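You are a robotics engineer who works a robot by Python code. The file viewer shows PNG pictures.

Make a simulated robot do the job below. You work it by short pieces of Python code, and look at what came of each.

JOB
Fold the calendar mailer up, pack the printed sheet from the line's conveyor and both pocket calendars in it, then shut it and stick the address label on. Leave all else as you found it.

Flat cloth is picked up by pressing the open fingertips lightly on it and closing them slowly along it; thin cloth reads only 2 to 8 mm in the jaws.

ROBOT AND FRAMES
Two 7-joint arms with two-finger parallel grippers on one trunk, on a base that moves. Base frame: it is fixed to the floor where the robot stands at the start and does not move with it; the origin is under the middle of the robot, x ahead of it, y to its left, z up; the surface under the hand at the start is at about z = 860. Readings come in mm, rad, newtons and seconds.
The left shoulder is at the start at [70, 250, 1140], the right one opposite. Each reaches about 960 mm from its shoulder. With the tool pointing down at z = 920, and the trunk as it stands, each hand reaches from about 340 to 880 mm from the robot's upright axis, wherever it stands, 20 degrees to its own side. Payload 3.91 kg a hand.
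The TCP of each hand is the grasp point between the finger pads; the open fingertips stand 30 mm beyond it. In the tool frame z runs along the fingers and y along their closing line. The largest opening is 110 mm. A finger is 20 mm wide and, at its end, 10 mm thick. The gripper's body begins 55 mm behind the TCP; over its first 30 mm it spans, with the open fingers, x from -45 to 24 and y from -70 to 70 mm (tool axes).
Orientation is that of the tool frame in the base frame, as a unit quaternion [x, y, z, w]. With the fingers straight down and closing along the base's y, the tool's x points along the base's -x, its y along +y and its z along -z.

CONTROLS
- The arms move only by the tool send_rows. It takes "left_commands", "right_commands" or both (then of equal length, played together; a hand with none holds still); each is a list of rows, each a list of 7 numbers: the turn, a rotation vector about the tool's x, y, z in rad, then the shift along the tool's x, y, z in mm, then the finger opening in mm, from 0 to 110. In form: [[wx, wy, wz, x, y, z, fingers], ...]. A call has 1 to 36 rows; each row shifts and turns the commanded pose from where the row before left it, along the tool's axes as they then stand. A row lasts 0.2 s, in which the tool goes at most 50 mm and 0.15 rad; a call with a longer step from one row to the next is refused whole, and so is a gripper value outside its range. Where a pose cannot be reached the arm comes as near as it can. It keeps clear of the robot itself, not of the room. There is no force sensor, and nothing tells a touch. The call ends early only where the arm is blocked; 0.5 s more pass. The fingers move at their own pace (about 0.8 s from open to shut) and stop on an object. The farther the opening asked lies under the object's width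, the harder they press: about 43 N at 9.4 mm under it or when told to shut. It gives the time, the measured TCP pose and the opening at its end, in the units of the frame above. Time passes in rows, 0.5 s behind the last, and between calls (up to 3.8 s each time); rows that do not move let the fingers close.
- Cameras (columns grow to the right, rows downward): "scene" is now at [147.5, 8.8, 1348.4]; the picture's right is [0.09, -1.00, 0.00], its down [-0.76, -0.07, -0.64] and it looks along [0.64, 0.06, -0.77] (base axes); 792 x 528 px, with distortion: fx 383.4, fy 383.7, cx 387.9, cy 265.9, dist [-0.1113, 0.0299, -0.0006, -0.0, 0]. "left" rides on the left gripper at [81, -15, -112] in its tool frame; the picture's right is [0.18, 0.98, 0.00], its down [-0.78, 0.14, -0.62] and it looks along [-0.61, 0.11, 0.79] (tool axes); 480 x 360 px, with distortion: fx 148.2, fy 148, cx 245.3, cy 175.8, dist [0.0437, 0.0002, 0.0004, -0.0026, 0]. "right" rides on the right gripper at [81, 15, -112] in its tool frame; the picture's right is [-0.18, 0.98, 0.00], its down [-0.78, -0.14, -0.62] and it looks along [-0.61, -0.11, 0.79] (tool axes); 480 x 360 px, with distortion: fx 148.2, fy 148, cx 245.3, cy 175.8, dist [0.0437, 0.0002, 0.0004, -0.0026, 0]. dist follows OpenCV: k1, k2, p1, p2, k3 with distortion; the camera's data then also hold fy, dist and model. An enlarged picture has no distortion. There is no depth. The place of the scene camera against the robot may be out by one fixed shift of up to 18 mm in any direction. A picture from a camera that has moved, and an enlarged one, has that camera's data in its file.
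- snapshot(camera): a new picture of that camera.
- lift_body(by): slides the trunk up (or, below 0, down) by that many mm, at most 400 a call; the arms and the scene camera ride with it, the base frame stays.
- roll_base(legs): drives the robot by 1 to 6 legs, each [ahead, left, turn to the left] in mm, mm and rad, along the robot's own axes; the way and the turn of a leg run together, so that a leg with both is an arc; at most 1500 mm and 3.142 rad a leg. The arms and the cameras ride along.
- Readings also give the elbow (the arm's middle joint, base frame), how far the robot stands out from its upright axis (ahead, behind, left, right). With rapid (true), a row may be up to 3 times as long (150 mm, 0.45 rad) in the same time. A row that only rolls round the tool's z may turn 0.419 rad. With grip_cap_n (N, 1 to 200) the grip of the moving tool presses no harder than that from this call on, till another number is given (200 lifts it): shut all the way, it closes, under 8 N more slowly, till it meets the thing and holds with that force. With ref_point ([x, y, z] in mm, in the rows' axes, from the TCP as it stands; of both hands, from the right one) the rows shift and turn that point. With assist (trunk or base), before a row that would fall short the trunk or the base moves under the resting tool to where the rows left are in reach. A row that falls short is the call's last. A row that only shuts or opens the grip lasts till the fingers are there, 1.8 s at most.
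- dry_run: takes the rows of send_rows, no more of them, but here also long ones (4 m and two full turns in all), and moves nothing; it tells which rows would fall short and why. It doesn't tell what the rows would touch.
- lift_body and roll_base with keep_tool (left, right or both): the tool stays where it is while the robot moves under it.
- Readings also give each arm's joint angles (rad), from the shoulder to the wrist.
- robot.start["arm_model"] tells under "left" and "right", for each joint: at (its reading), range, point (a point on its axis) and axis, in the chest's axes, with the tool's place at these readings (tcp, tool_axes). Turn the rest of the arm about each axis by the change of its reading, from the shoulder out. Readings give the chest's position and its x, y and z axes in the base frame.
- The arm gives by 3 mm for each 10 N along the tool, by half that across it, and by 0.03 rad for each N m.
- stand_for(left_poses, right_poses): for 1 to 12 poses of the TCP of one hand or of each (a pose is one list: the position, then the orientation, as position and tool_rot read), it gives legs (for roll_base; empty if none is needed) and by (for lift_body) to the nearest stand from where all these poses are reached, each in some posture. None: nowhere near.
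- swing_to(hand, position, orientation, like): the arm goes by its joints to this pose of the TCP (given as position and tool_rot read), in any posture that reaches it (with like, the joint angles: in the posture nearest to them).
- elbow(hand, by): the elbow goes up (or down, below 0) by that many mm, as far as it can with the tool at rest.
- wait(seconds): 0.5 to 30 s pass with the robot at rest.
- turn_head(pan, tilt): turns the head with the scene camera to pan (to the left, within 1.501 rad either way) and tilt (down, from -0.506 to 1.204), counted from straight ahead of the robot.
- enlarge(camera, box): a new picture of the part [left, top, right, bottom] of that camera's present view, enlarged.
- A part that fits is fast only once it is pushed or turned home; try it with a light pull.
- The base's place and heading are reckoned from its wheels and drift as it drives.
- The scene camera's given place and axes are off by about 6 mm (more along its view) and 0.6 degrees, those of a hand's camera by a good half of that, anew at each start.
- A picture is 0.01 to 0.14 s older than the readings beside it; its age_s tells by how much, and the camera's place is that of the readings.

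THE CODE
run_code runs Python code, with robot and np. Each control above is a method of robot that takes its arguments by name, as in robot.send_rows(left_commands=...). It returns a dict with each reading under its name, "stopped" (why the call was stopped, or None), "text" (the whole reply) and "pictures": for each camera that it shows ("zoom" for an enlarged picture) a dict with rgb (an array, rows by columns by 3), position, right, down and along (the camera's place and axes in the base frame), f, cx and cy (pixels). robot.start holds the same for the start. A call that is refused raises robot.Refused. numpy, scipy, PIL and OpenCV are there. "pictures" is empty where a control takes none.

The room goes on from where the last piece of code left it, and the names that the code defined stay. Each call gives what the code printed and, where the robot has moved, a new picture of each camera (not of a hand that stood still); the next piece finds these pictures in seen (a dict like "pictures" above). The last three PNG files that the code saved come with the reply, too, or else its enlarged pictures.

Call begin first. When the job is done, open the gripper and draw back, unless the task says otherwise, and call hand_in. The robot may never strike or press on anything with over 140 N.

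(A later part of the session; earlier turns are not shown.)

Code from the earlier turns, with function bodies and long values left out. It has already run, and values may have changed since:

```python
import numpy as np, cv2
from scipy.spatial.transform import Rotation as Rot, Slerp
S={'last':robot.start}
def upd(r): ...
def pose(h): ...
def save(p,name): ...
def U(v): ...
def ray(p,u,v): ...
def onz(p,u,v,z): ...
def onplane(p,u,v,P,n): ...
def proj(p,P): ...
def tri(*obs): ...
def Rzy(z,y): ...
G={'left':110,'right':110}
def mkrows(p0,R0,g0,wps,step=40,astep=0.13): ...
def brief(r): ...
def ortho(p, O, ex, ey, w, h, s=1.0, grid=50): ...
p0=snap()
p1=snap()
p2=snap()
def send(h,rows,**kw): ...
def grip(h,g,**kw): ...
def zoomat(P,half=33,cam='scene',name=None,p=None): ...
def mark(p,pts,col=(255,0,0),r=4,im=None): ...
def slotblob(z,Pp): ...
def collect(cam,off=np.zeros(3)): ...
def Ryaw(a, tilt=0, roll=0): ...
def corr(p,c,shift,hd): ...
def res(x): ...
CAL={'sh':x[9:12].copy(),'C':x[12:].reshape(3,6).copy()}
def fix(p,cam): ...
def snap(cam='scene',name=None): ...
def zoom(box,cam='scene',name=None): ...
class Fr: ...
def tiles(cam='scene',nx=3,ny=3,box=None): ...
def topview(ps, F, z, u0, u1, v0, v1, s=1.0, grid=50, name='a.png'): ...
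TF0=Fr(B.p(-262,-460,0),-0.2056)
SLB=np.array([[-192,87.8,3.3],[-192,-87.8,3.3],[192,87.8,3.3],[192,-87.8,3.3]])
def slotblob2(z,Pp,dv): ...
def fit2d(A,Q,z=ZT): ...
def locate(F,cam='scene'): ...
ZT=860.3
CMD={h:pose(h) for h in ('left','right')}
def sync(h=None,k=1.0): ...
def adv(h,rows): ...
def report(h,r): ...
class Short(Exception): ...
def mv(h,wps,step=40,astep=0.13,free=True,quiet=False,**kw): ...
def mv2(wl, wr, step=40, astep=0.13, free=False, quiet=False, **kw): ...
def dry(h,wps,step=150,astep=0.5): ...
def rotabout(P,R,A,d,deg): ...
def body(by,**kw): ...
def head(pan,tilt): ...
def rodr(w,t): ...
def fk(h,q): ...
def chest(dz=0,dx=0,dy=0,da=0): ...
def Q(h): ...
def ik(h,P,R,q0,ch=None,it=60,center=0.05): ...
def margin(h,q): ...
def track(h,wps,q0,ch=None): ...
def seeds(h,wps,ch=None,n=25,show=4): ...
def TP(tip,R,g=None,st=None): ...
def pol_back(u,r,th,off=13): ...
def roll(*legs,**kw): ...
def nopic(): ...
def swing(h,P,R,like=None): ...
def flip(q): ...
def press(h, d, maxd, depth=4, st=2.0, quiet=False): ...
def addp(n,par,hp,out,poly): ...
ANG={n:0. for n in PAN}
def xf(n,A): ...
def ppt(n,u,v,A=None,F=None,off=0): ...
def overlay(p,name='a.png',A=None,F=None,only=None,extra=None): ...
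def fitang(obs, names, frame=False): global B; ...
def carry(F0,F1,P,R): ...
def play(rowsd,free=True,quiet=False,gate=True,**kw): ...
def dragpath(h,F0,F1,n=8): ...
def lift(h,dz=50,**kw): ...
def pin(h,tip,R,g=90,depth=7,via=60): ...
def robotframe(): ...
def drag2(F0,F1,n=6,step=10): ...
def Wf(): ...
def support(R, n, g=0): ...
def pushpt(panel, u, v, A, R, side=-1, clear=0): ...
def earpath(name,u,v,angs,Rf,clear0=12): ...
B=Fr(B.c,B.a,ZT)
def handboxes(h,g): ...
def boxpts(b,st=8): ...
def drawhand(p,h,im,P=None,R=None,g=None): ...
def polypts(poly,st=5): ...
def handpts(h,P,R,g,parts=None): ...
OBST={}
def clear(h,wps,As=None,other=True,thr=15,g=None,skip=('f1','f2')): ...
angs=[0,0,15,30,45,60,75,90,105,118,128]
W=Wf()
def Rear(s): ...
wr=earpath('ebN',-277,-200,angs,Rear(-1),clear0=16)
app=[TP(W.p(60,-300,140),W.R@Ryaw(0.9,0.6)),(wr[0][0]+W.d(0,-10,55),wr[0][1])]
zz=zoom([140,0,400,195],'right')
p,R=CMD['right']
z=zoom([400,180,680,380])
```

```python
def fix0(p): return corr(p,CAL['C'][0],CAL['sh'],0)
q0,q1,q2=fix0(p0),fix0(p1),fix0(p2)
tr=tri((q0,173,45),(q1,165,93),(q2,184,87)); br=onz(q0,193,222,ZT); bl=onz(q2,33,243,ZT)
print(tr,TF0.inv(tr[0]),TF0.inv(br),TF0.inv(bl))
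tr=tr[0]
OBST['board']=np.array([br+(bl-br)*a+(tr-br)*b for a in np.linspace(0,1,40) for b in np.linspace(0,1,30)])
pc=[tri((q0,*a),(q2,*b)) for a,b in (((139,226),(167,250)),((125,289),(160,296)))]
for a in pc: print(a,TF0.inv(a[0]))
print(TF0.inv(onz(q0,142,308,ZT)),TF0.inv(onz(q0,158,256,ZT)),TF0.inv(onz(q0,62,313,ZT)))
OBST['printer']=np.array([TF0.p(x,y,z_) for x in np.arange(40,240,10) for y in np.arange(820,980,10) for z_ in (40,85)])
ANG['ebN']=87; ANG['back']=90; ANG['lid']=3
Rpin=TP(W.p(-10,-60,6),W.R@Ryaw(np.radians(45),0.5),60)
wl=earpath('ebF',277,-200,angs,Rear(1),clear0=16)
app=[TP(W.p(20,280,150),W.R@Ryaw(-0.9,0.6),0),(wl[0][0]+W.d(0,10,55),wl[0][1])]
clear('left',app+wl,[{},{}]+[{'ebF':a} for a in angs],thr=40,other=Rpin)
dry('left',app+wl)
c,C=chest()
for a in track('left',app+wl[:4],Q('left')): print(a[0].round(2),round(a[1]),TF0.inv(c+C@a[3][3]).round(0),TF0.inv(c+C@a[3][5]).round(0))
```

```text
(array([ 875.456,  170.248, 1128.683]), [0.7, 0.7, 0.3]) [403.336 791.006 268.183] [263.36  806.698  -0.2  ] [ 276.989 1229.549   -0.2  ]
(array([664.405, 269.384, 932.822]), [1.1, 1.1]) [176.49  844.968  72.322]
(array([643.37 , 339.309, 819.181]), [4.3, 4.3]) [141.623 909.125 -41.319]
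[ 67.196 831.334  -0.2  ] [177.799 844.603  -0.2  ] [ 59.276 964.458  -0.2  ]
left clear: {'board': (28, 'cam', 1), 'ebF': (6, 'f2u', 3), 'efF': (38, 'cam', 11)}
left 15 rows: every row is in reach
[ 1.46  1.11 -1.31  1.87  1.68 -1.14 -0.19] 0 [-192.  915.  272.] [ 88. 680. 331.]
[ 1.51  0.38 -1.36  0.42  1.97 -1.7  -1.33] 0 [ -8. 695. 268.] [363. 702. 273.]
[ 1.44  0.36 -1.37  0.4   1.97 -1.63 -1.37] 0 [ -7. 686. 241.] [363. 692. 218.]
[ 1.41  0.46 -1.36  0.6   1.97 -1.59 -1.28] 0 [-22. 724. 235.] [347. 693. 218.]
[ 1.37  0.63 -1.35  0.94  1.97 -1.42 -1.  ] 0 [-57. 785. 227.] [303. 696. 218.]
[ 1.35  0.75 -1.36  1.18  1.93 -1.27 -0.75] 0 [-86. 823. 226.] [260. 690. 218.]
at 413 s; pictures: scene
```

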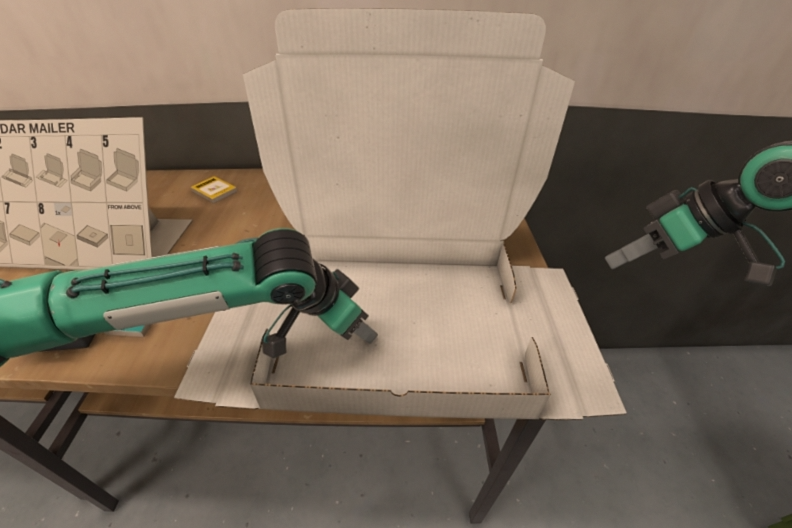

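```python
B1=Fr(TF0.p(130,262,0),B.a,ZT)
mv('left',dragpath('left',B,B1,2),step=8,free=False)
lift('left',120,quiet=True)
W=Fr(B1.c,B1.a-np.pi/2,ZT)
mv('left',[TP(W.p(20,280,150),W.R@Ryaw(-0.9,0.6),0)],quiet=True)
B=locate(B1); B=Fr(B.c,B.a,ZT); W=Wf(); print(TF0.inv(B.c),B.a-TF0.a)
mv('right',[TP(W.p(-20,-230,160),W.R@Ryaw(np.radians(50),0.5),60)],quiet=True)
pin('right',W.p(-10,-60,2),W.R@Ryaw(np.radians(45),0.5),g=60,depth=6,via=110)
wl=earpath('ebF',277,-200,angs,Rear(1),clear0=16)
app=[(wl[0][0]+W.d(0,0,55),wl[0][1])]
clear('left',app+wl,[{}]+[{'ebF':a} for a in angs],thr=40)
dry('left',app+wl)
nopic()
```

```text
left B [43.4 22.7 33.6] err [3.3 0.1 6.7] rot [-0.003  0.001  0.003] gap 59.7 q [ 1.3   0.59 -1.48  1.95  1.06 -1.17  0.59] t 414.2
 slots 4
 fit res [0.4 0.3 0.3 0.4]
 moved [ 2.1 -0.1] 0.0023 Fr([ 500.5 -289.8  860.5],1.3337)
[130.18  264.097  -0.2  ] 1.5392525664596497
right pressed: went 14.0 lag 7.7 tip [-60.9  10.2   7.7]
left clear: {'ebF': (6, 'f2u', 2), 'efF': (38, 'cam', 10)}
left 13 rows: every row is in reach
at 424 s; pictures: scene, right, left, n.png
```

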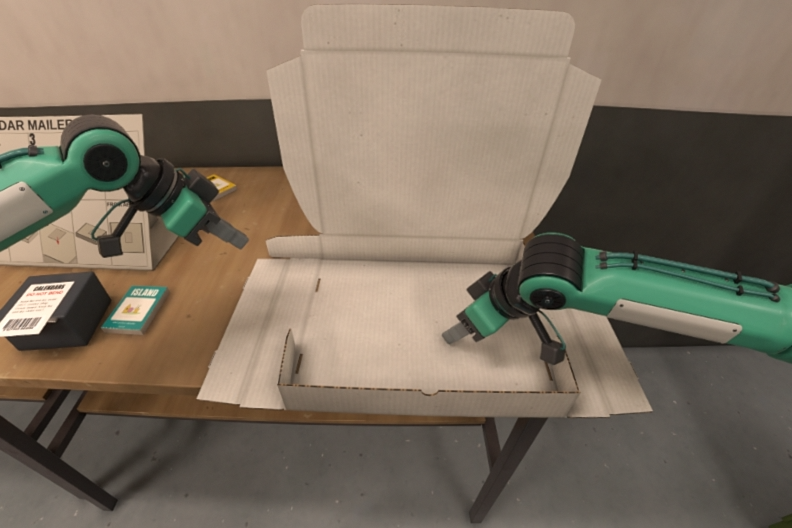

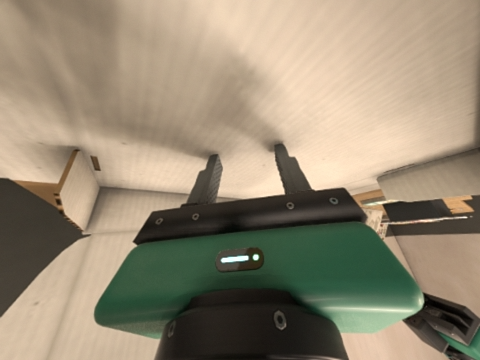

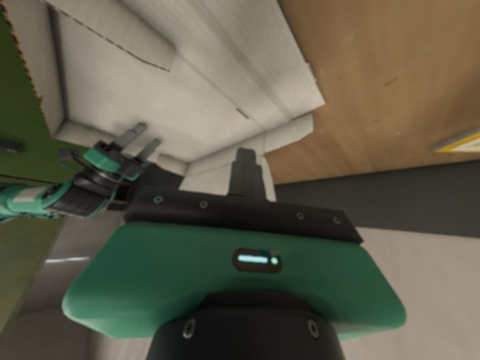

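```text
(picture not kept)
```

```python
mv('left',[TP(W.p(120,290,130),Rear(1)(20))]+app,step=25,quiet=True)
mv('left',[wl[0]],step=15,quiet=True)
mv('left',wl[1:],step=8,free=False)
z=zoom([200,180,480,380]); ANG['ebF']=128; overlay(z,'a.png',only=['back','ebF','floor'])
mv('left',earpath('ebF',277,-200,[112,95,80,65],Rear(1),0),step=10,quiet=True)
p,R=CMD['left']; mv('left',[(p+W.d(-30,20,40),R),(p+W.d(-120,60,110),R)],quiet=True)
z=zoom([180,200,680,440]); ANG['ebF']=90; overlay(z,'b.png')
```

```text
left B [161.4 -76.6  60.4] err [-2.5  2.8 -1. ] rot [ 0.005  0.    -0.002] gap 0.1 q [ 1.35  0.67 -1.42  1.78  1.09 -1.13  0.9 ] t 435.1
at 440 s; pictures: scene, left, a.png, b.png
```

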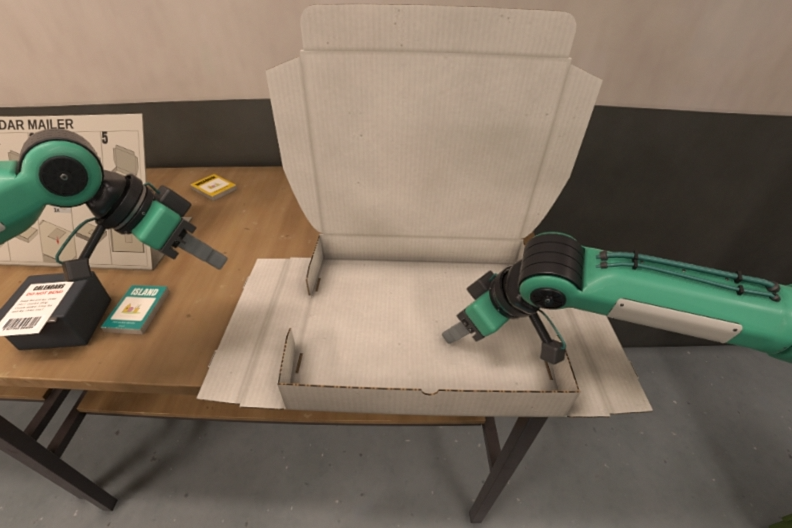

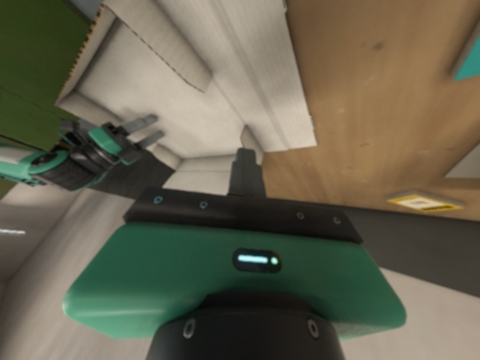

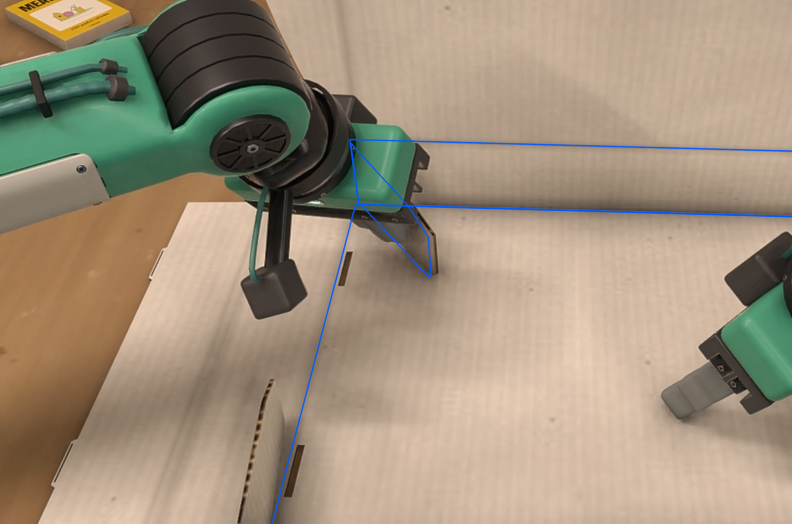

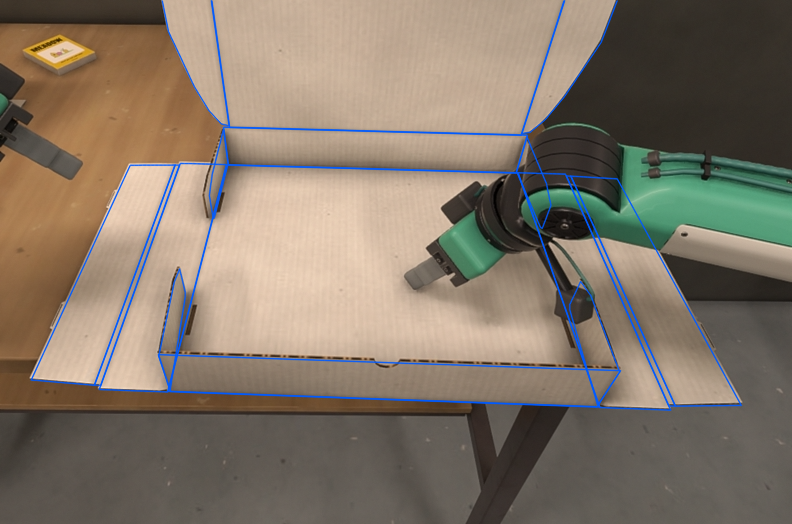

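```python
ANG['ebF']=87
def sidepose(sg,Up,rho,g,x=0):
    # sg=-1 right side, +1 left side; Up=(s,z) pad corner of the upper finger
    r_=np.radians(rho); c=np.array([np.cos(r_),np.sin(r_)]); t=np.array([np.sin(r_),-np.cos(r_)])
    m=np.array(Up)-c*g/2-t*30
    return (W.p(x,sg*(198.5-m[0]),m[1]),W.R@Ryaw(0,0,-sg*r_),float(g))
def flapgeo(th,bend):
    a0=np.radians(th-90); a1=np.radians(th-90+bend/2); a2=np.radians(th-90+bend)
    H=np.array([0,1.3])+64*np.array([np.sin(a0),np.cos(a0)])+6*np.array([np.sin(a1),np.cos(a1)])
    return H,np.array([np.sin(a2),np.cos(a2)]),np.array([-np.cos(a2),np.sin(a2)])
def stageA(sg,th,bend,r,rho,g,x=0):
    H,d,n=flapgeo(th,bend); c=np.array([np.cos(np.radians(rho)),np.sin(np.radians(rho))])
    P=H+r*d+1.3*n
    return sidepose(sg,P-9*c if c@n<0 else P,rho,g,x)
def stageV(sg,bend,r=43,hL=26,sL=-1.3,x=0):
    H,d,n=flapgeo(90,bend); P=H+r*d+1.3*n; v=P-np.array([sL,hL])
    if v[1]<0: v[1]=0
    return sidepose(sg,P,np.degrees(np.arctan2(v[1],v[0])),np.linalg.norm(v),x)
def sideA(sg,th,bend): 
    n='N' if sg<0 else 'F'; return {'out'+n:th,'top'+n:bend/2,'in'+n:bend/2}
sg=-1
SA=[(25,6,28,65,0),(40,10,28,65,0),(55,12,30,65,10),(70,15,38,65,45),(84,20,43,68,75)]
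SV=[35,50,65,80,95,110,125,140,150,160,168]
w0=[sidepose(sg,(-160,60),65,0),sidepose(sg,(-160,-36),65,0),sidepose(sg,(-97,-38),65,0),sidepose(sg,(-97,0),65,0)]
wA=[stageA(sg,*a) for a in SA]; wV=[stageV(sg,b) for b in SV]
As=[sideA(sg,0,0)]*3+[sideA(sg,12,4)]+[sideA(sg,a[0],a[1]) for a in SA]+[sideA(sg,90,b) for b in SV]
for w_ in wV: print(W.inv(w_[0]).round(0),(w_[1][:,2]@W.R).round(2),round(w_[2]))
Lpin=TP(W.p(0,-40,6),W.R@Ryaw(np.radians(-60),0.5),90)
clear('left',[Lpin],As=[sideA(sg,90,90)],other=None,thr=30)
clear('right',w0+wA+wV,As,other=Lpin,thr=20)
s=seeds('right',w0+wA+wV,n=8)
```

```text
[   0. -215.   76.] [ 0.    0.95 -0.31] 85
[  -0. -209.   76.] [-0.    0.9  -0.44] 82
[   0. -203.   75.] [-0.    0.83 -0.56] 77
[   0. -198.   72.] [ 0.    0.74 -0.67] 71
[  -0. -195.   69.] [ 0.    0.64 -0.77] 64
[   0. -192.   66.] [ 0.    0.53 -0.85] 55
[  -0. -190.   63.] [-0.    0.4  -0.92] 46
[  -0. -190.   60.] [ 0.    0.25 -0.97] 37
[   0. -189.   58.] [ 0.    0.14 -0.99] 30
[   0. -189.   56.] [ 0.    0.02 -1.  ] 23
[   0. -191.   54.] [ 0.  0. -1.] 17
left clear: {'floor': (22, 'f2u', 0), 'table': (23, 'f1u', 0)}
right clear: {'inN': (1, 'f1u', 4), 'table': (19, 'f2u', 9), 'outN': (2, 'f2u', 19), 'topN': (2, 'f2u', 19)}
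 err 0 mar 0.27 jump 0.16 [ 1.09  1.23 -1.26  1.33  2.61 -1.4  -0.11] -> [ 1.47  0.83 -1.54  1.79  1.5  -1.54  0.98] elb [ 202. -621.  -67.] [ 348. -533.  -26.]
 err 0 mar 0.07 jump 0.24 [ 1.53  1.23 -1.87  1.33  2.82 -1.33 -0.25] -> [ 1.56  0.83 -1.65  1.79  1.54 -1.48  0.99] elb [ 213. -622.  -20.] [ 350. -533.   -4.]
 err 28 mar 0.03 jump 0.26 [ 0.52  0.67  0.15  1.33 -1.37  1.96 -2.86] -> [ 1.16  0.78 -1.12  1.79 -1.82  1.78 -2.2 ] elb [ 227. -522. -246.] [ 342. -519. -108.]
 err 95 mar 0.03 jump 0.21 [1.86 0.21 2.37 1.33 1.35 1.94 1.91] -> [ 2.12 -0.37  2.54  1.66  1.02  1.    2.33] elb [ 438. -352.  105.] [ 395. -116.  185.]
at 440 s; pictures: none, as the robot has not moved
```

```python
head(-1.1,0.85)
pc=snap()
im=topview([pc],robotframe(),-ZT,-900,1300,-2400,0,0.45,grid=200,name='a.png')
```

```text
at 441 s; pictures: scene, a.png
```

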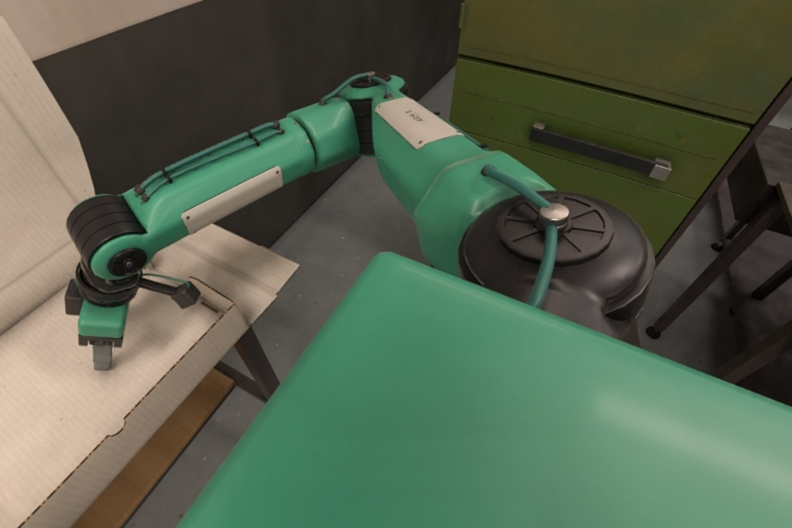

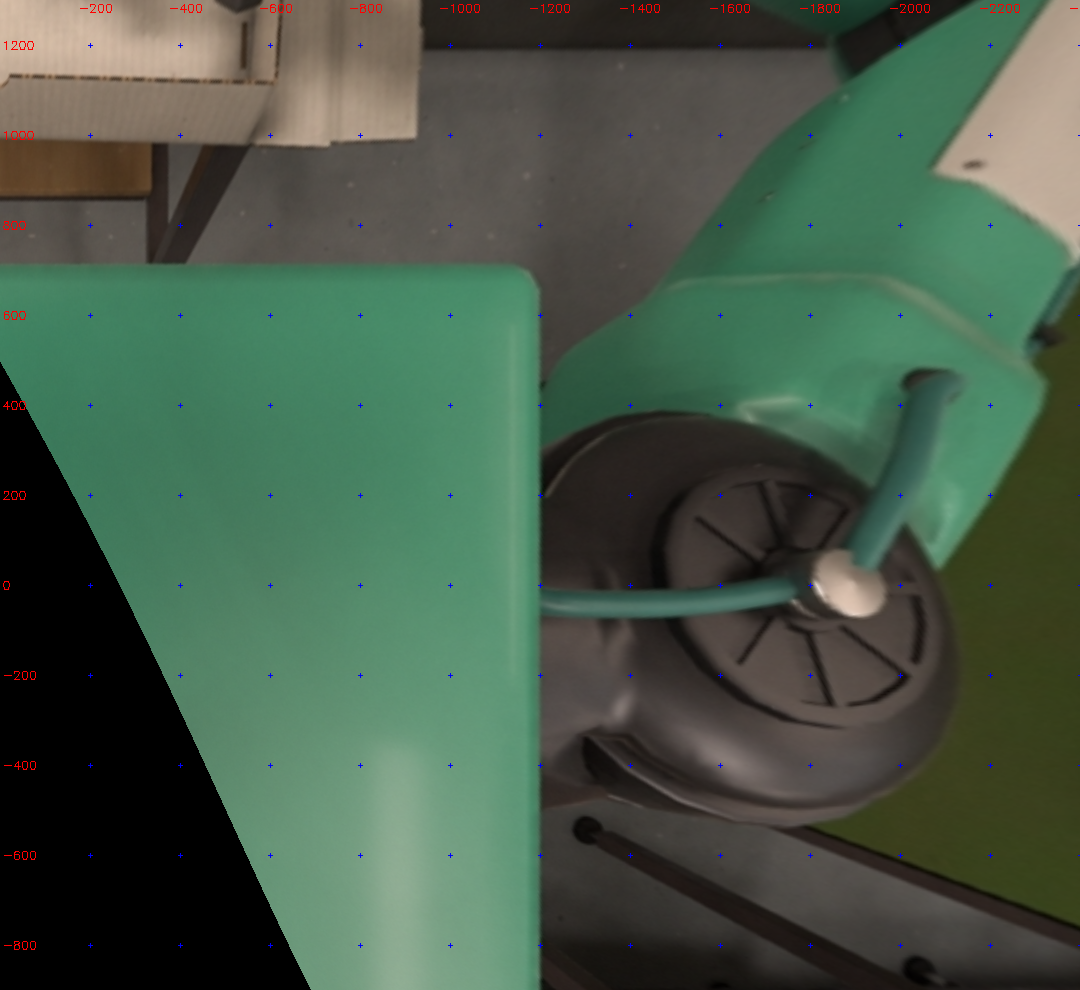

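```python
head(-0.2,0.85)
lift('right',130,quiet=True)
mv('right',[TP(W.p(-20,-300,170),W.R@Ryaw(0.2,0.2,0.6),0),(w0[0][0]+[0,0,40],w0[0][1])],step=30)
mv('left',[TP(W.p(-10,100,150),W.R@Ryaw(np.radians(-60),0.5),90)],quiet=True)
B=locate(B); B=Fr(B.c,B.a,ZT); W=Wf()
pin('left',W.p(0,-45,2),W.R@Ryaw(np.radians(-60),0.5),g=90,depth=8,via=110)
B=locate(B); B=Fr(B.c,B.a,ZT); W=Wf()
w0=[sidepose(sg,(-160,60),65,0),sidepose(sg,(-160,-36),65,0),sidepose(sg,(-97,-38),65,0),sidepose(sg,(-97,0),65,0)]
wA=[stageA(sg,*a) for a in SA]; wV=[stageV(sg,b) for b in SV]
dry('right',w0+wA+wV)
mv('right',w0[:3],step=20)
z=zoom([350,150,792,440],name='a.png')
```

```text
right B [-388.4   -0.1  110.2] err [-2.7 -0.1 -2.5] rot [-0.003 -0.003 -0.   ] gap 0.1 q [ 1.08  1.26 -1.16  1.38  2.58 -1.42 -0.03] t 447.5
 slots 4
 fit res [0.4 0.5 0.5 0.4]
 moved [0.5 0.4] 0.0011 Fr([ 500.3 -289.2  860.5],1.3347)
left pressed: went 14.0 lag 8.6 tip [-43.8  -1.4   8.4]
 slots 4
 fit res [ 1.   6.4  9.  11.5]
 moved [2.8 5.6] 0.0312 Fr([ 495.5 -285.2  860.5],1.3660)
right 20 rows: every row is in reach
right B [-321.2    0.3  -24.8] err [1.5 0.3 0.5] rot [ 0.006 -0.003 -0.001] gap 0.1 q [ 0.92  1.11 -1.22  1.35  2.55 -1.25 -0.18] t 458.5
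at 458 s; pictures: scene, right, left, a.png
```

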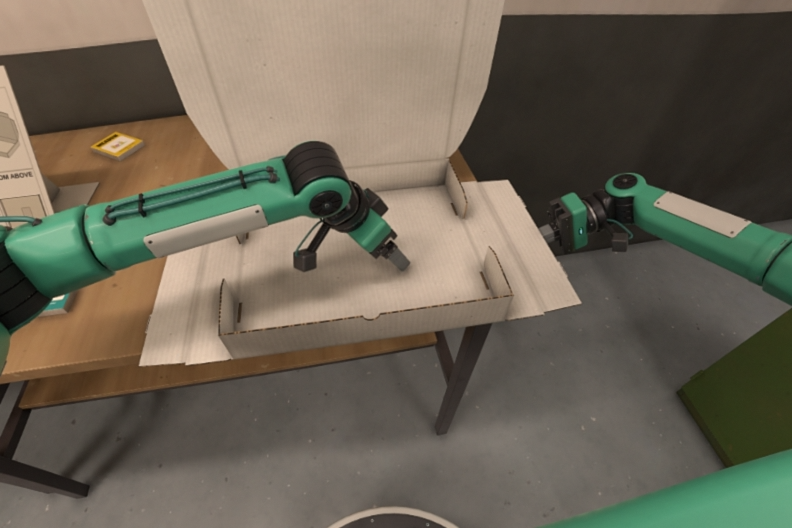

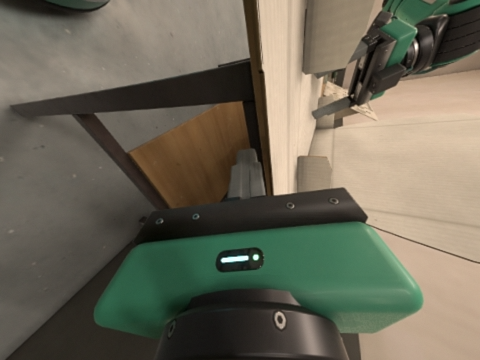

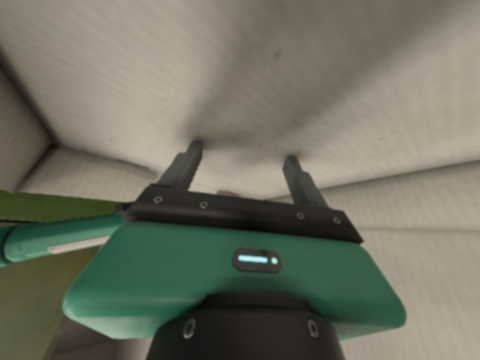

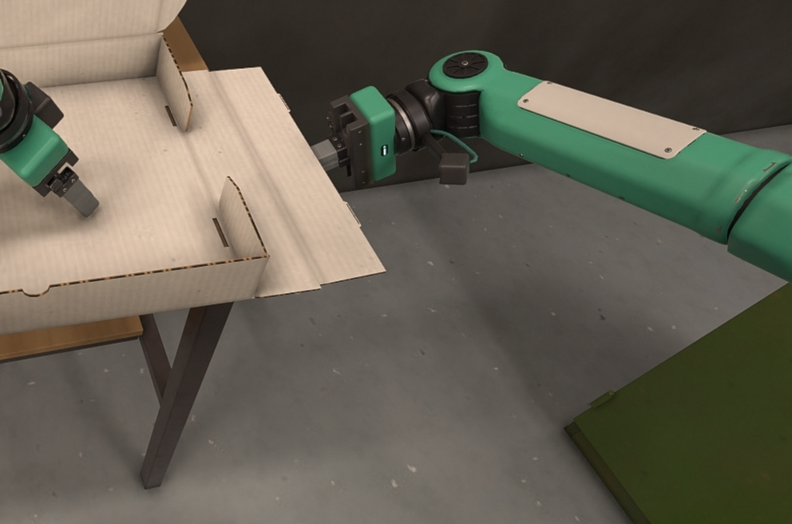

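```python
import itertools
def locate(F,cam='scene',tol=2.5):
    p=snap(cam); A=[];Qq=[]
    for s in SLB:
        z=zoomat(F.p(s),44 if cam=='scene' else 36,cam,p=p); c=slotblob2(z,F.p(s),F.d(0,1,0))
        if c is not None: A.append(s);Qq.append(onz(z,*c,863.6))
    for k in range(len(A),1,-1):
        for idx in itertools.combinations(range(len(A)),k):
            if all(abs(np.linalg.norm(A[i]-A[j])-np.linalg.norm(Qq[i]-Qq[j]))<tol for i in idx for j in idx):
                F2=fit2d([A[i] for i in idx],[Qq[i] for i in idx]); F2=Fr(F2.c,F.a+(F2.a-F.a+np.pi)%(2*np.pi)-np.pi,ZT)
                print(' slots',k,'moved',F.inv(F2.c)[:2].round(1),round(F2.a-F.a,4),F2); return F2
    print(' not located',len(A)); return F
B=locate(Fr([500.3,-289.2],1.3347,ZT)); W=Wf()
w0=[sidepose(sg,(-97,-38),65,0),sidepose(sg,(-97,0),65,0)]
wA=[stageA(sg,*a) for a in SA]; wV=[stageV(sg,b) for b in SV]
mv('right',w0+wA[:3],step=7,free=False)
z=zoom([330,130,680,400]); ANG.update(sideA(sg,55,12)); overlay(z)
```

```text
fit res [0.4 0.5 0.2]
 slots 3 moved [-0.7  0.7] 0.0038 Fr([ 499.5 -289.7  860.3],1.3385)
right B [-284.5    0.2   86.4] err [-0.3  0.2  0.3] rot [-0.004  0.008 -0.002] gap 9.6 q [ 1.05  1.19 -1.18  1.57  2.51 -1.19  0.08] t 463.2
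at 463 s; pictures: scene, right, a.png
```

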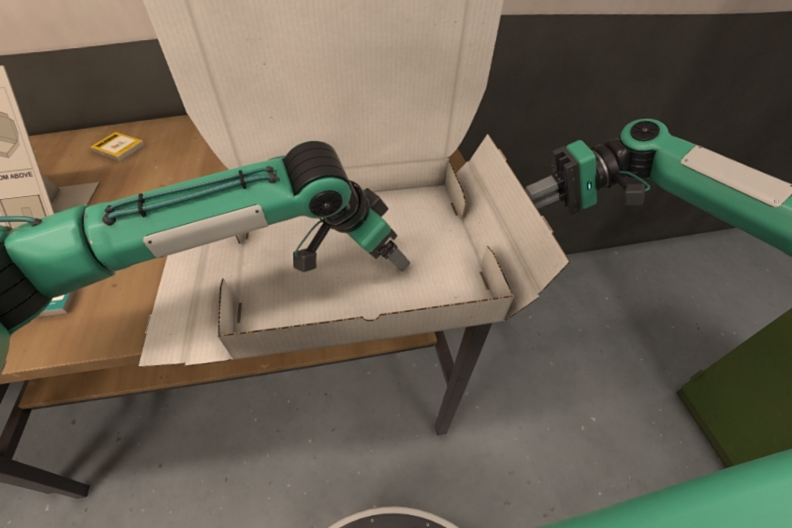

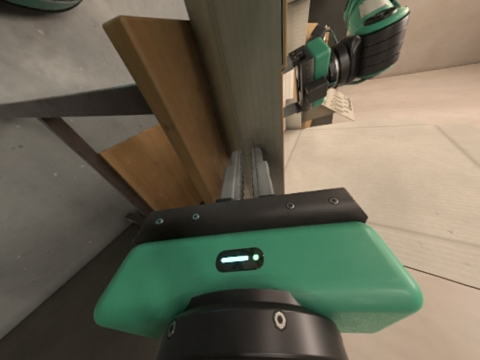

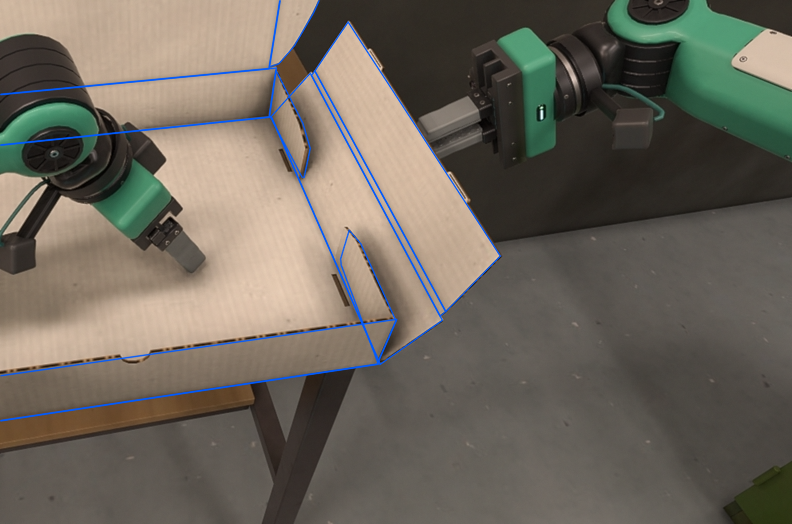

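```python
def dense(h,wps,step=5,astep=0.05):
    # split waypoints so that the opening changes along the way, by 3 mm or more at a time
    p,R=CMD[h]; g=G[h]; gl=g; out=[]
    for w in wps:
        rv=Rot.from_matrix(R.T@w[1]).as_rotvec(); n=int(max(1,np.ceil(np.linalg.norm(w[0]-p)/step),np.ceil(np.linalg.norm(rv)/astep),np.ceil(abs(w[2]-g)/(2*step))))
        for s in np.linspace(0,1,n+1)[1:]:
            gg=g+(w[2]-g)*s
            if abs(gg-gl)>=3.05: gl=gg
            out.append((p+(w[0]-p)*s,R@Rot.from_rotvec(rv*s).as_matrix(),float(gl)))
        p,R,g=w
    return out
mv('right',dense('right',wA[3:4]),free=False)
z=zoom([400,110,560,220],name='a.png')
mv('right',dense('right',wA[4:]),free=False)
z=zoom([330,100,680,370]); ANG.update(sideA(sg,84,20)); overlay(z,'b.png')
```

```text
right B [-267.6    0.4   89.3] err [-0.8  0.4  0.1] rot [-0.004 -0.002 -0.001] gap 45.3 q [ 1.06  1.18 -1.17  1.6   2.5  -1.16  0.11] t 464.3
right B [-240.1   -0.6   82.8] err [ 0.8 -0.6  1.7] rot [ 0.001 -0.003 -0.002] gap 74.9 q [ 1.02  1.14 -1.16  1.62  2.53 -1.11  0.09] t 466.0
at 466 s; pictures: scene, right, a.png, b.png
```

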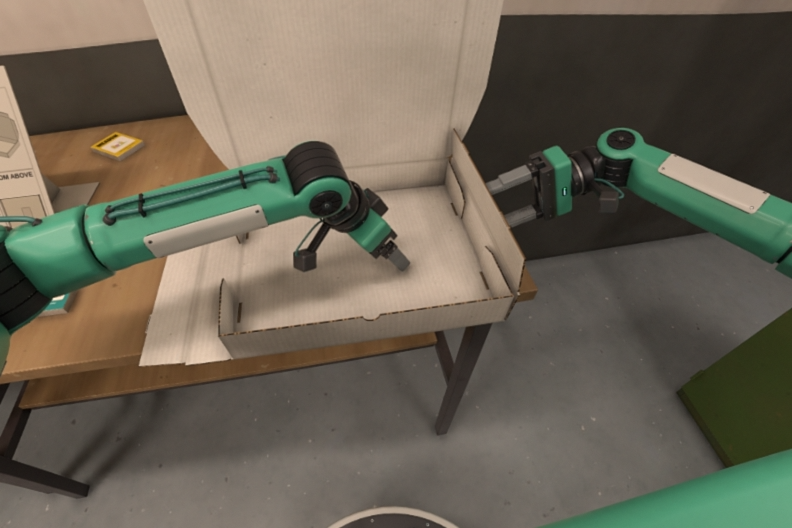

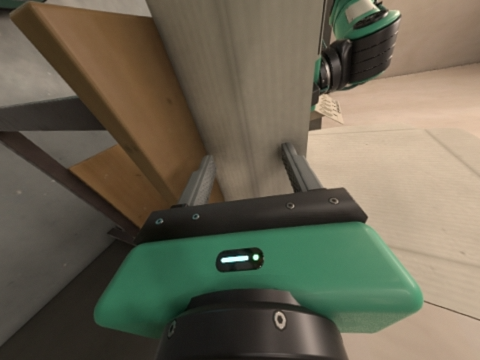

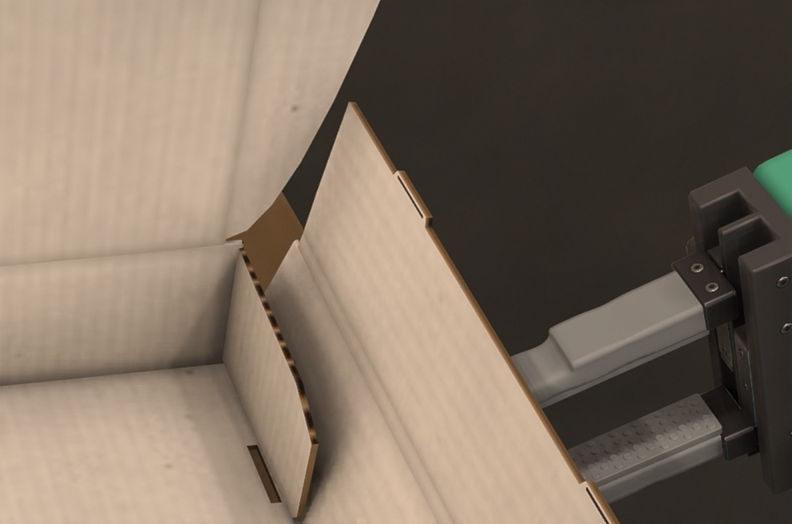

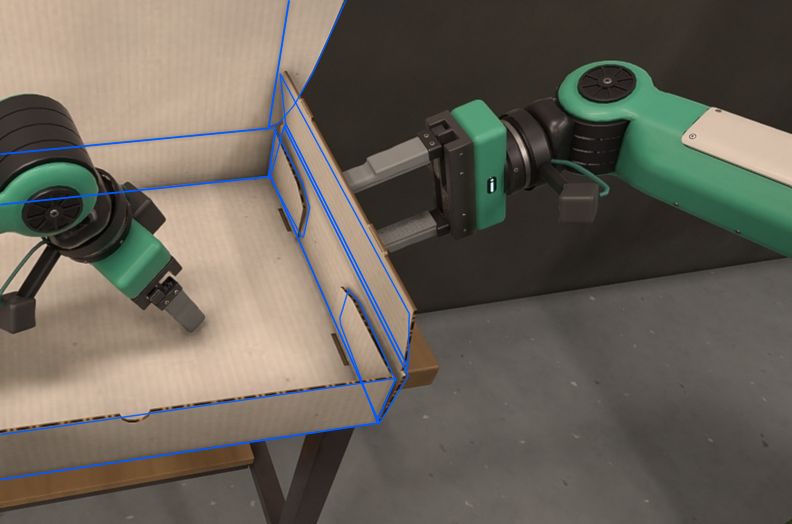

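```python
mv('right',dense('right',wV[:3]),free=False)
z=zoom([330,100,680,370]); ANG.update(sideA(sg,90,65)); overlay(z,'a.png',only=['outN','inN','floor'])
mv('right',dense('right',wV[3:5]),free=False)
z=zoom([330,100,680,370]); ANG.update(sideA(sg,90,95)); overlay(z,'b.png',only=['outN','inN','floor'])
```

```text
right B [-205.    -1.2   76.6] err [-1.8 -1.2  2. ] rot [-0.003 -0.004 -0.004] gap 78.4 q [ 1.15  1.1  -1.27  1.7   2.28 -1.05  0.32] t 468.7
right B [-193.8   -1.1   71.1] err [ 1.  -1.1  1.7] rot [-0.009 -0.011  0.003] gap 63.9 q [ 1.3   1.06 -1.38  1.76  2.01 -1.11  0.56] t 470.1
at 470 s; pictures: scene, right, a.png, b.png
```

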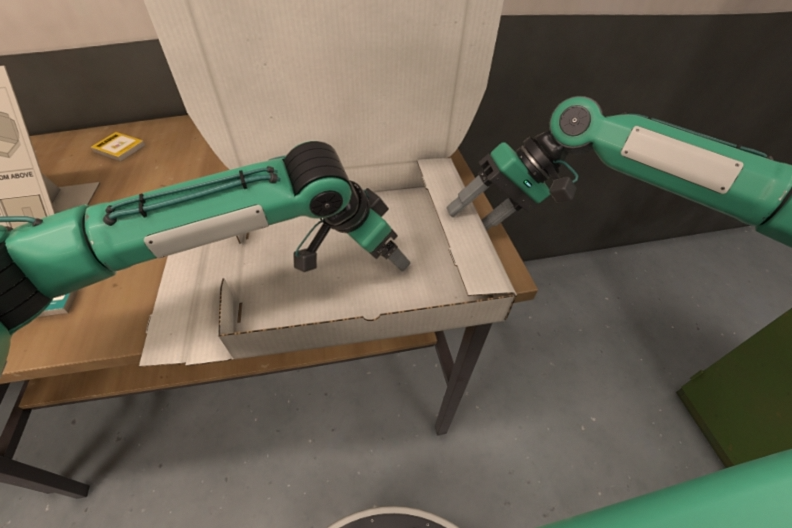

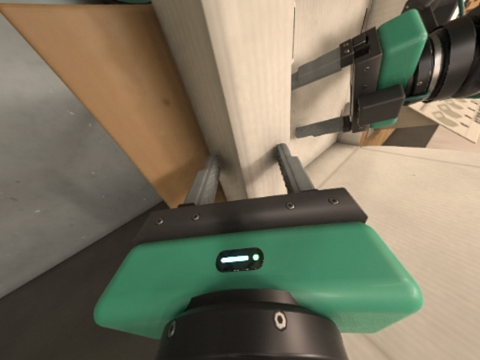

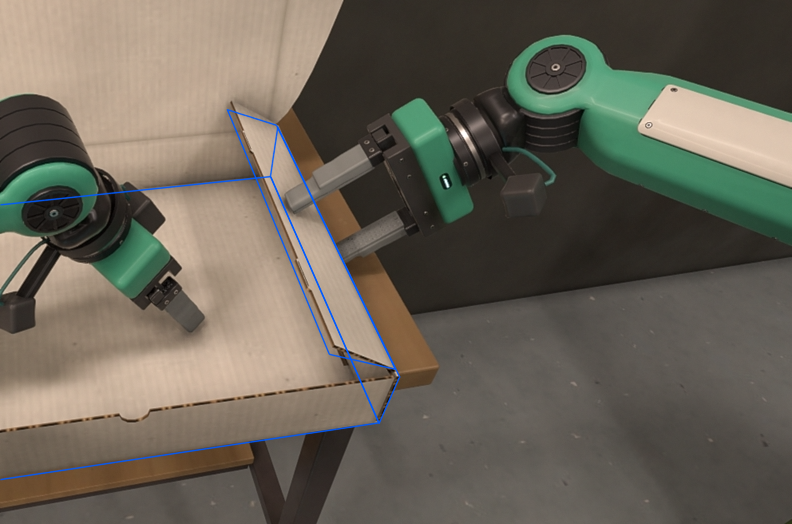

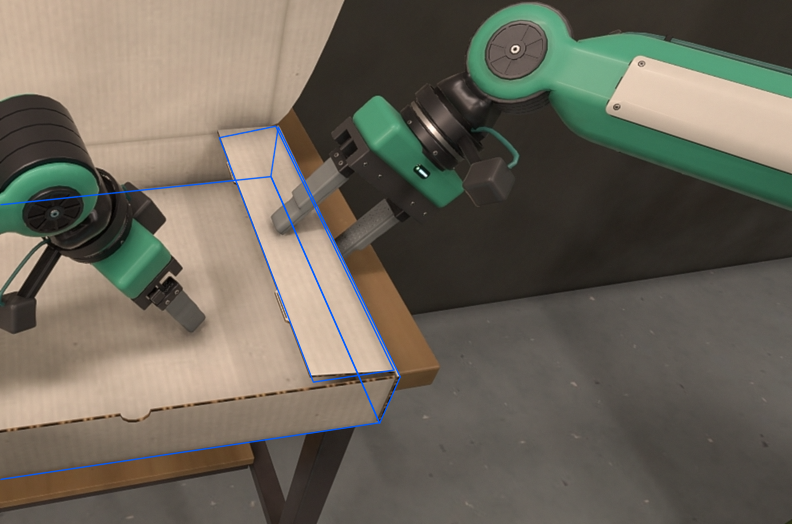

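```python
mv('right',dense('right',wV[5:7]),free=False)
z=zoom([380,130,600,340]); ANG.update(sideA(sg,90,125)); overlay(z,'a.png',only=['outN','inN','floor'])
mv('right',dense('right',wV[7:9]),free=False)
z=zoom([380,130,600,340]); ANG.update(sideA(sg,90,150)); overlay(z,'b.png',only=['outN','inN','floor'])
pl=snap('left')
```

```text
right B [-189.2   -0.5   64.4] err [ 1.3 -0.5  1.6] rot [-0.007 -0.007  0.002] gap 44.8 q [ 1.41  0.98 -1.47  1.8   1.76 -1.25  0.79] t 471.7
right B [-185.6   -0.1   61.9] err [ 3.6 -0.1  4.1] rot [-0.002 -0.011  0.003] gap 32.9 q [ 1.52  0.89 -1.58  1.81  1.62 -1.4   0.93] t 473.4
at 474 s; pictures: scene, right, a.png, b.png
```

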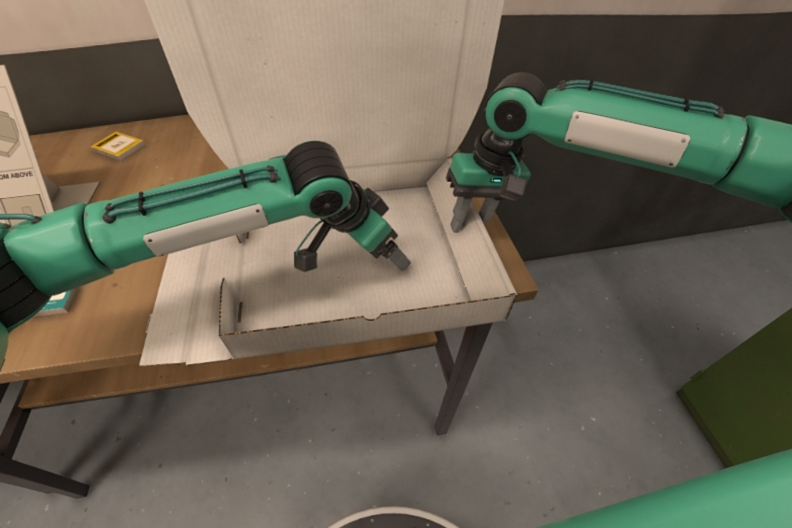

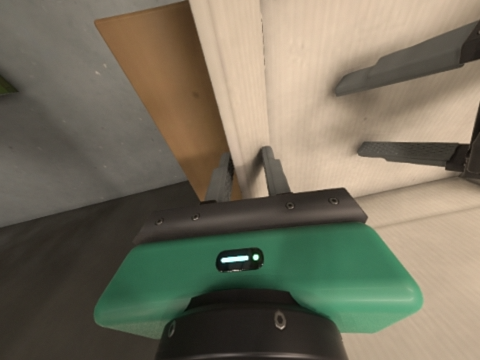

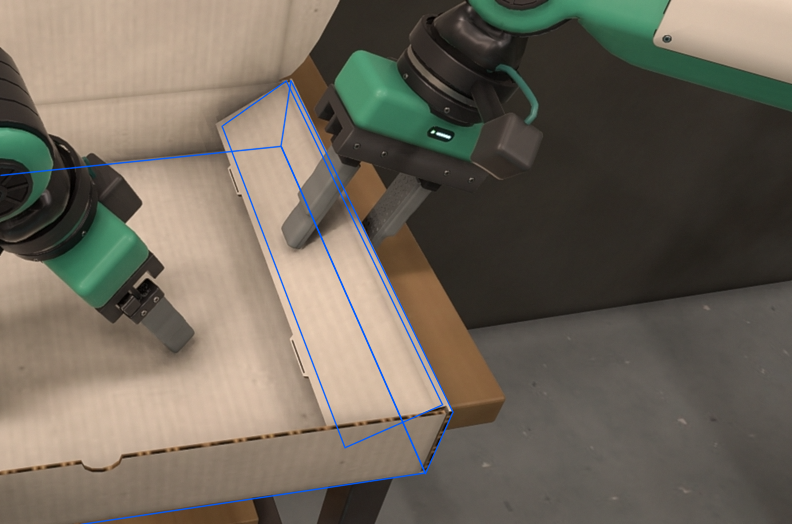

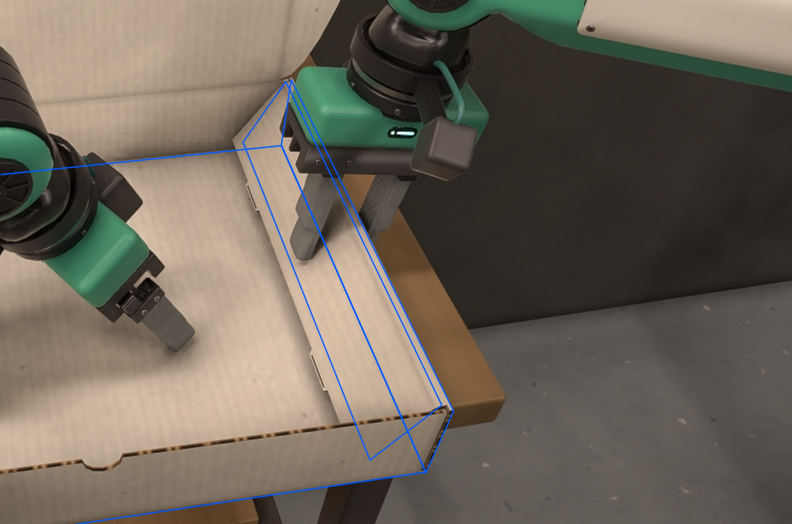

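```python
mv('right',dense('right',[sidepose(sg,(21.5,27),0,22.5),sidepose(sg,(15.5,27),0,16.5)],step=2),free=False)
z=zoom([400,160,560,320]); ANG.update(sideA(sg,90,168)); overlay(z,'a.png',only=['outN','inN','floor'])
zoomat(W.p(-88,-190,5),40,'right',name='b.png');
```

```text
right B [-188.4   -0.4   58.9] err [ 2.9 -0.4  1.9] rot [-0.001 -0.006 -0.   ] gap 21.5 q [ 1.56  0.84 -1.63  1.81  1.54 -1.5   1.  ] t 474.9
at 475 s; pictures: scene, right, a.png, b.png
```

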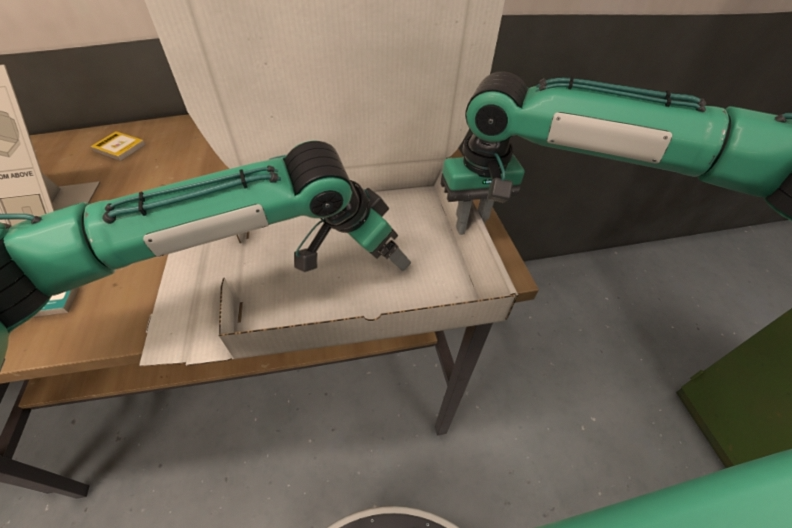

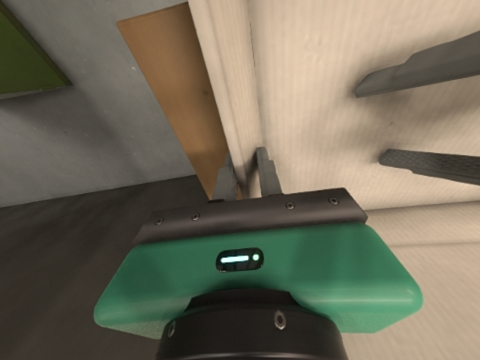

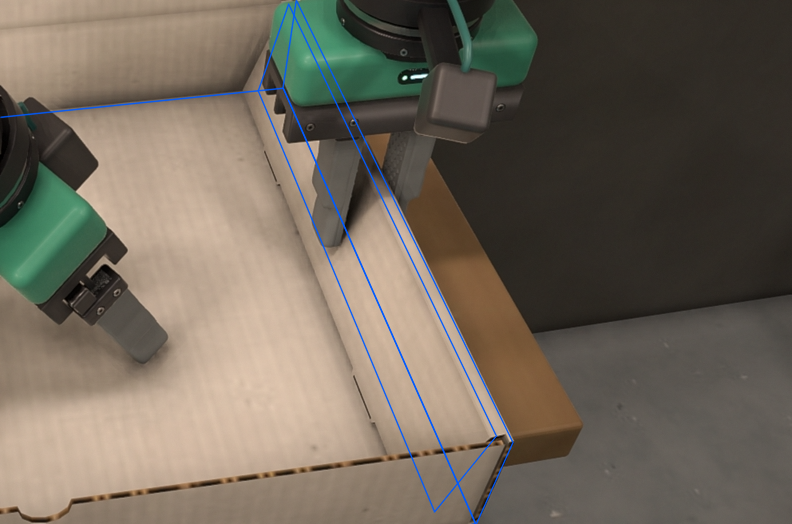

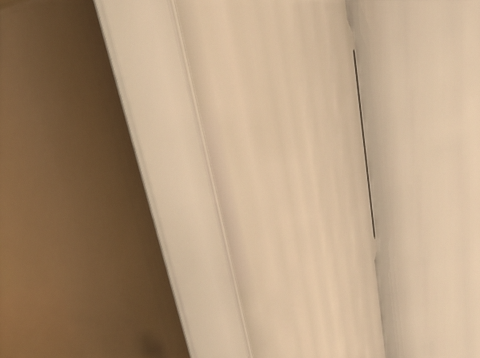

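```python
def sidectr(sg,s,h,g,x=0): return (W.p(x,sg*(198.5-s),h+30),W.R@Ryaw(0,0,0),g)
for s_,g_ in ((6.0,11),(4.5,6),(3.5,0)):
    mv('right',[sidectr(sg,s_,27,g_)]*3,free=False)
upd(robot.wait(seconds=1)); report('right',S['last'])
z=zoom([400,160,560,320]); ANG.update(sideA(sg,90,180)); overlay(z,'a.png',only=['outN','inN','floor'])
zoomat(W.p(-88,-190,5),40,'right',name='b.png');
```

```text
right B [-188.4   -0.6   59.6] err [ 4.1 -0.6  2.6] rot [-0.001 -0.024 -0.   ] gap 19.7 q [ 1.55  0.85 -1.62  1.81  1.55 -1.49  0.99] t 475.7
right B [-188.5   -0.7   59.6] err [ 5.5 -0.7  2.6] rot [-0.001 -0.026 -0.   ] gap 19.7 q [ 1.55  0.85 -1.62  1.81  1.55 -1.49  0.99] t 476.4
right B [-188.6   -0.6   59.7] err [ 6.4 -0.6  2.7] rot [-0.001 -0.026 -0.   ] gap 19.9 q [ 1.55  0.85 -1.62  1.81  1.55 -1.49  0.99] t 477.1
right B [-188.8   -0.5   59.7] err [ 6.2 -0.5  2.7] rot [-0.003 -0.027  0.002] gap 19.8 q [ 1.55  0.85 -1.62  1.81  1.55 -1.49  0.99] t 478.1
at 478 s; pictures: scene, a.png, b.png
```

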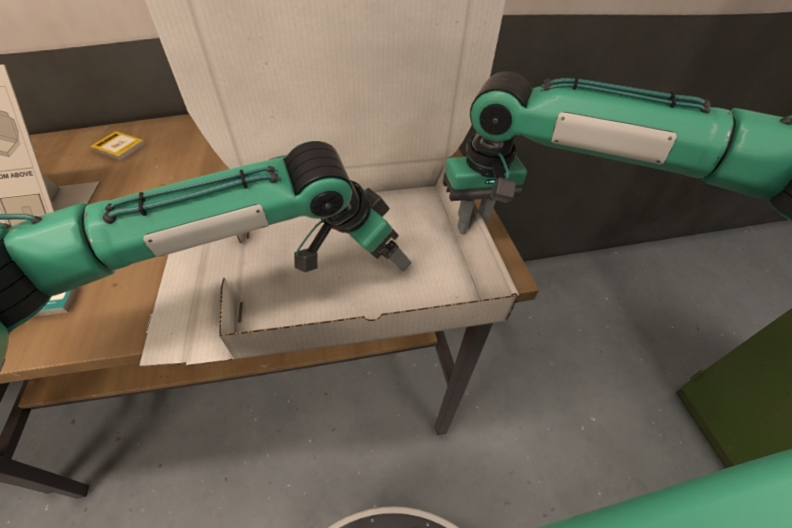

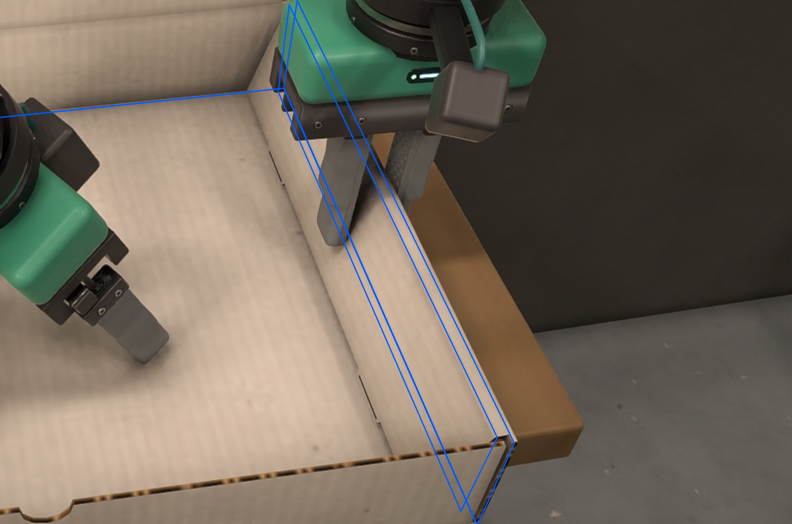

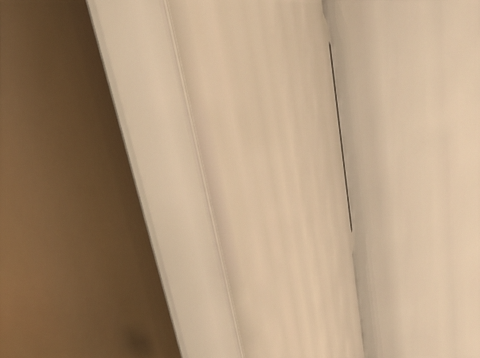

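```python
mv('right',[sidectr(sg,9,29,0)]*2,free=False)
za=zoomat(W.p(-160,-190,45),28,name='a.png')
zb=zoomat(W.p(160,-185,35),28,name='b.png')
zc=zoom([160,0,330,130],'right',name='c.png')
print(W.inv(onz(z,385,455,863)),W.inv(onz(z,250,92,863)))
```

```text
right B [-188.8   -0.5   59.7] err [ 0.7 -0.5  0.7] rot [-0.003 -0.027  0.002] gap 19.8 q [ 1.55  0.85 -1.62  1.81  1.55 -1.49  0.99] t 478.6
[-121.43  -168.862    2.7  ] [ 162.548 -175.773    2.7  ]
at 479 s; pictures: scene, a.png, b.png, c.png
```

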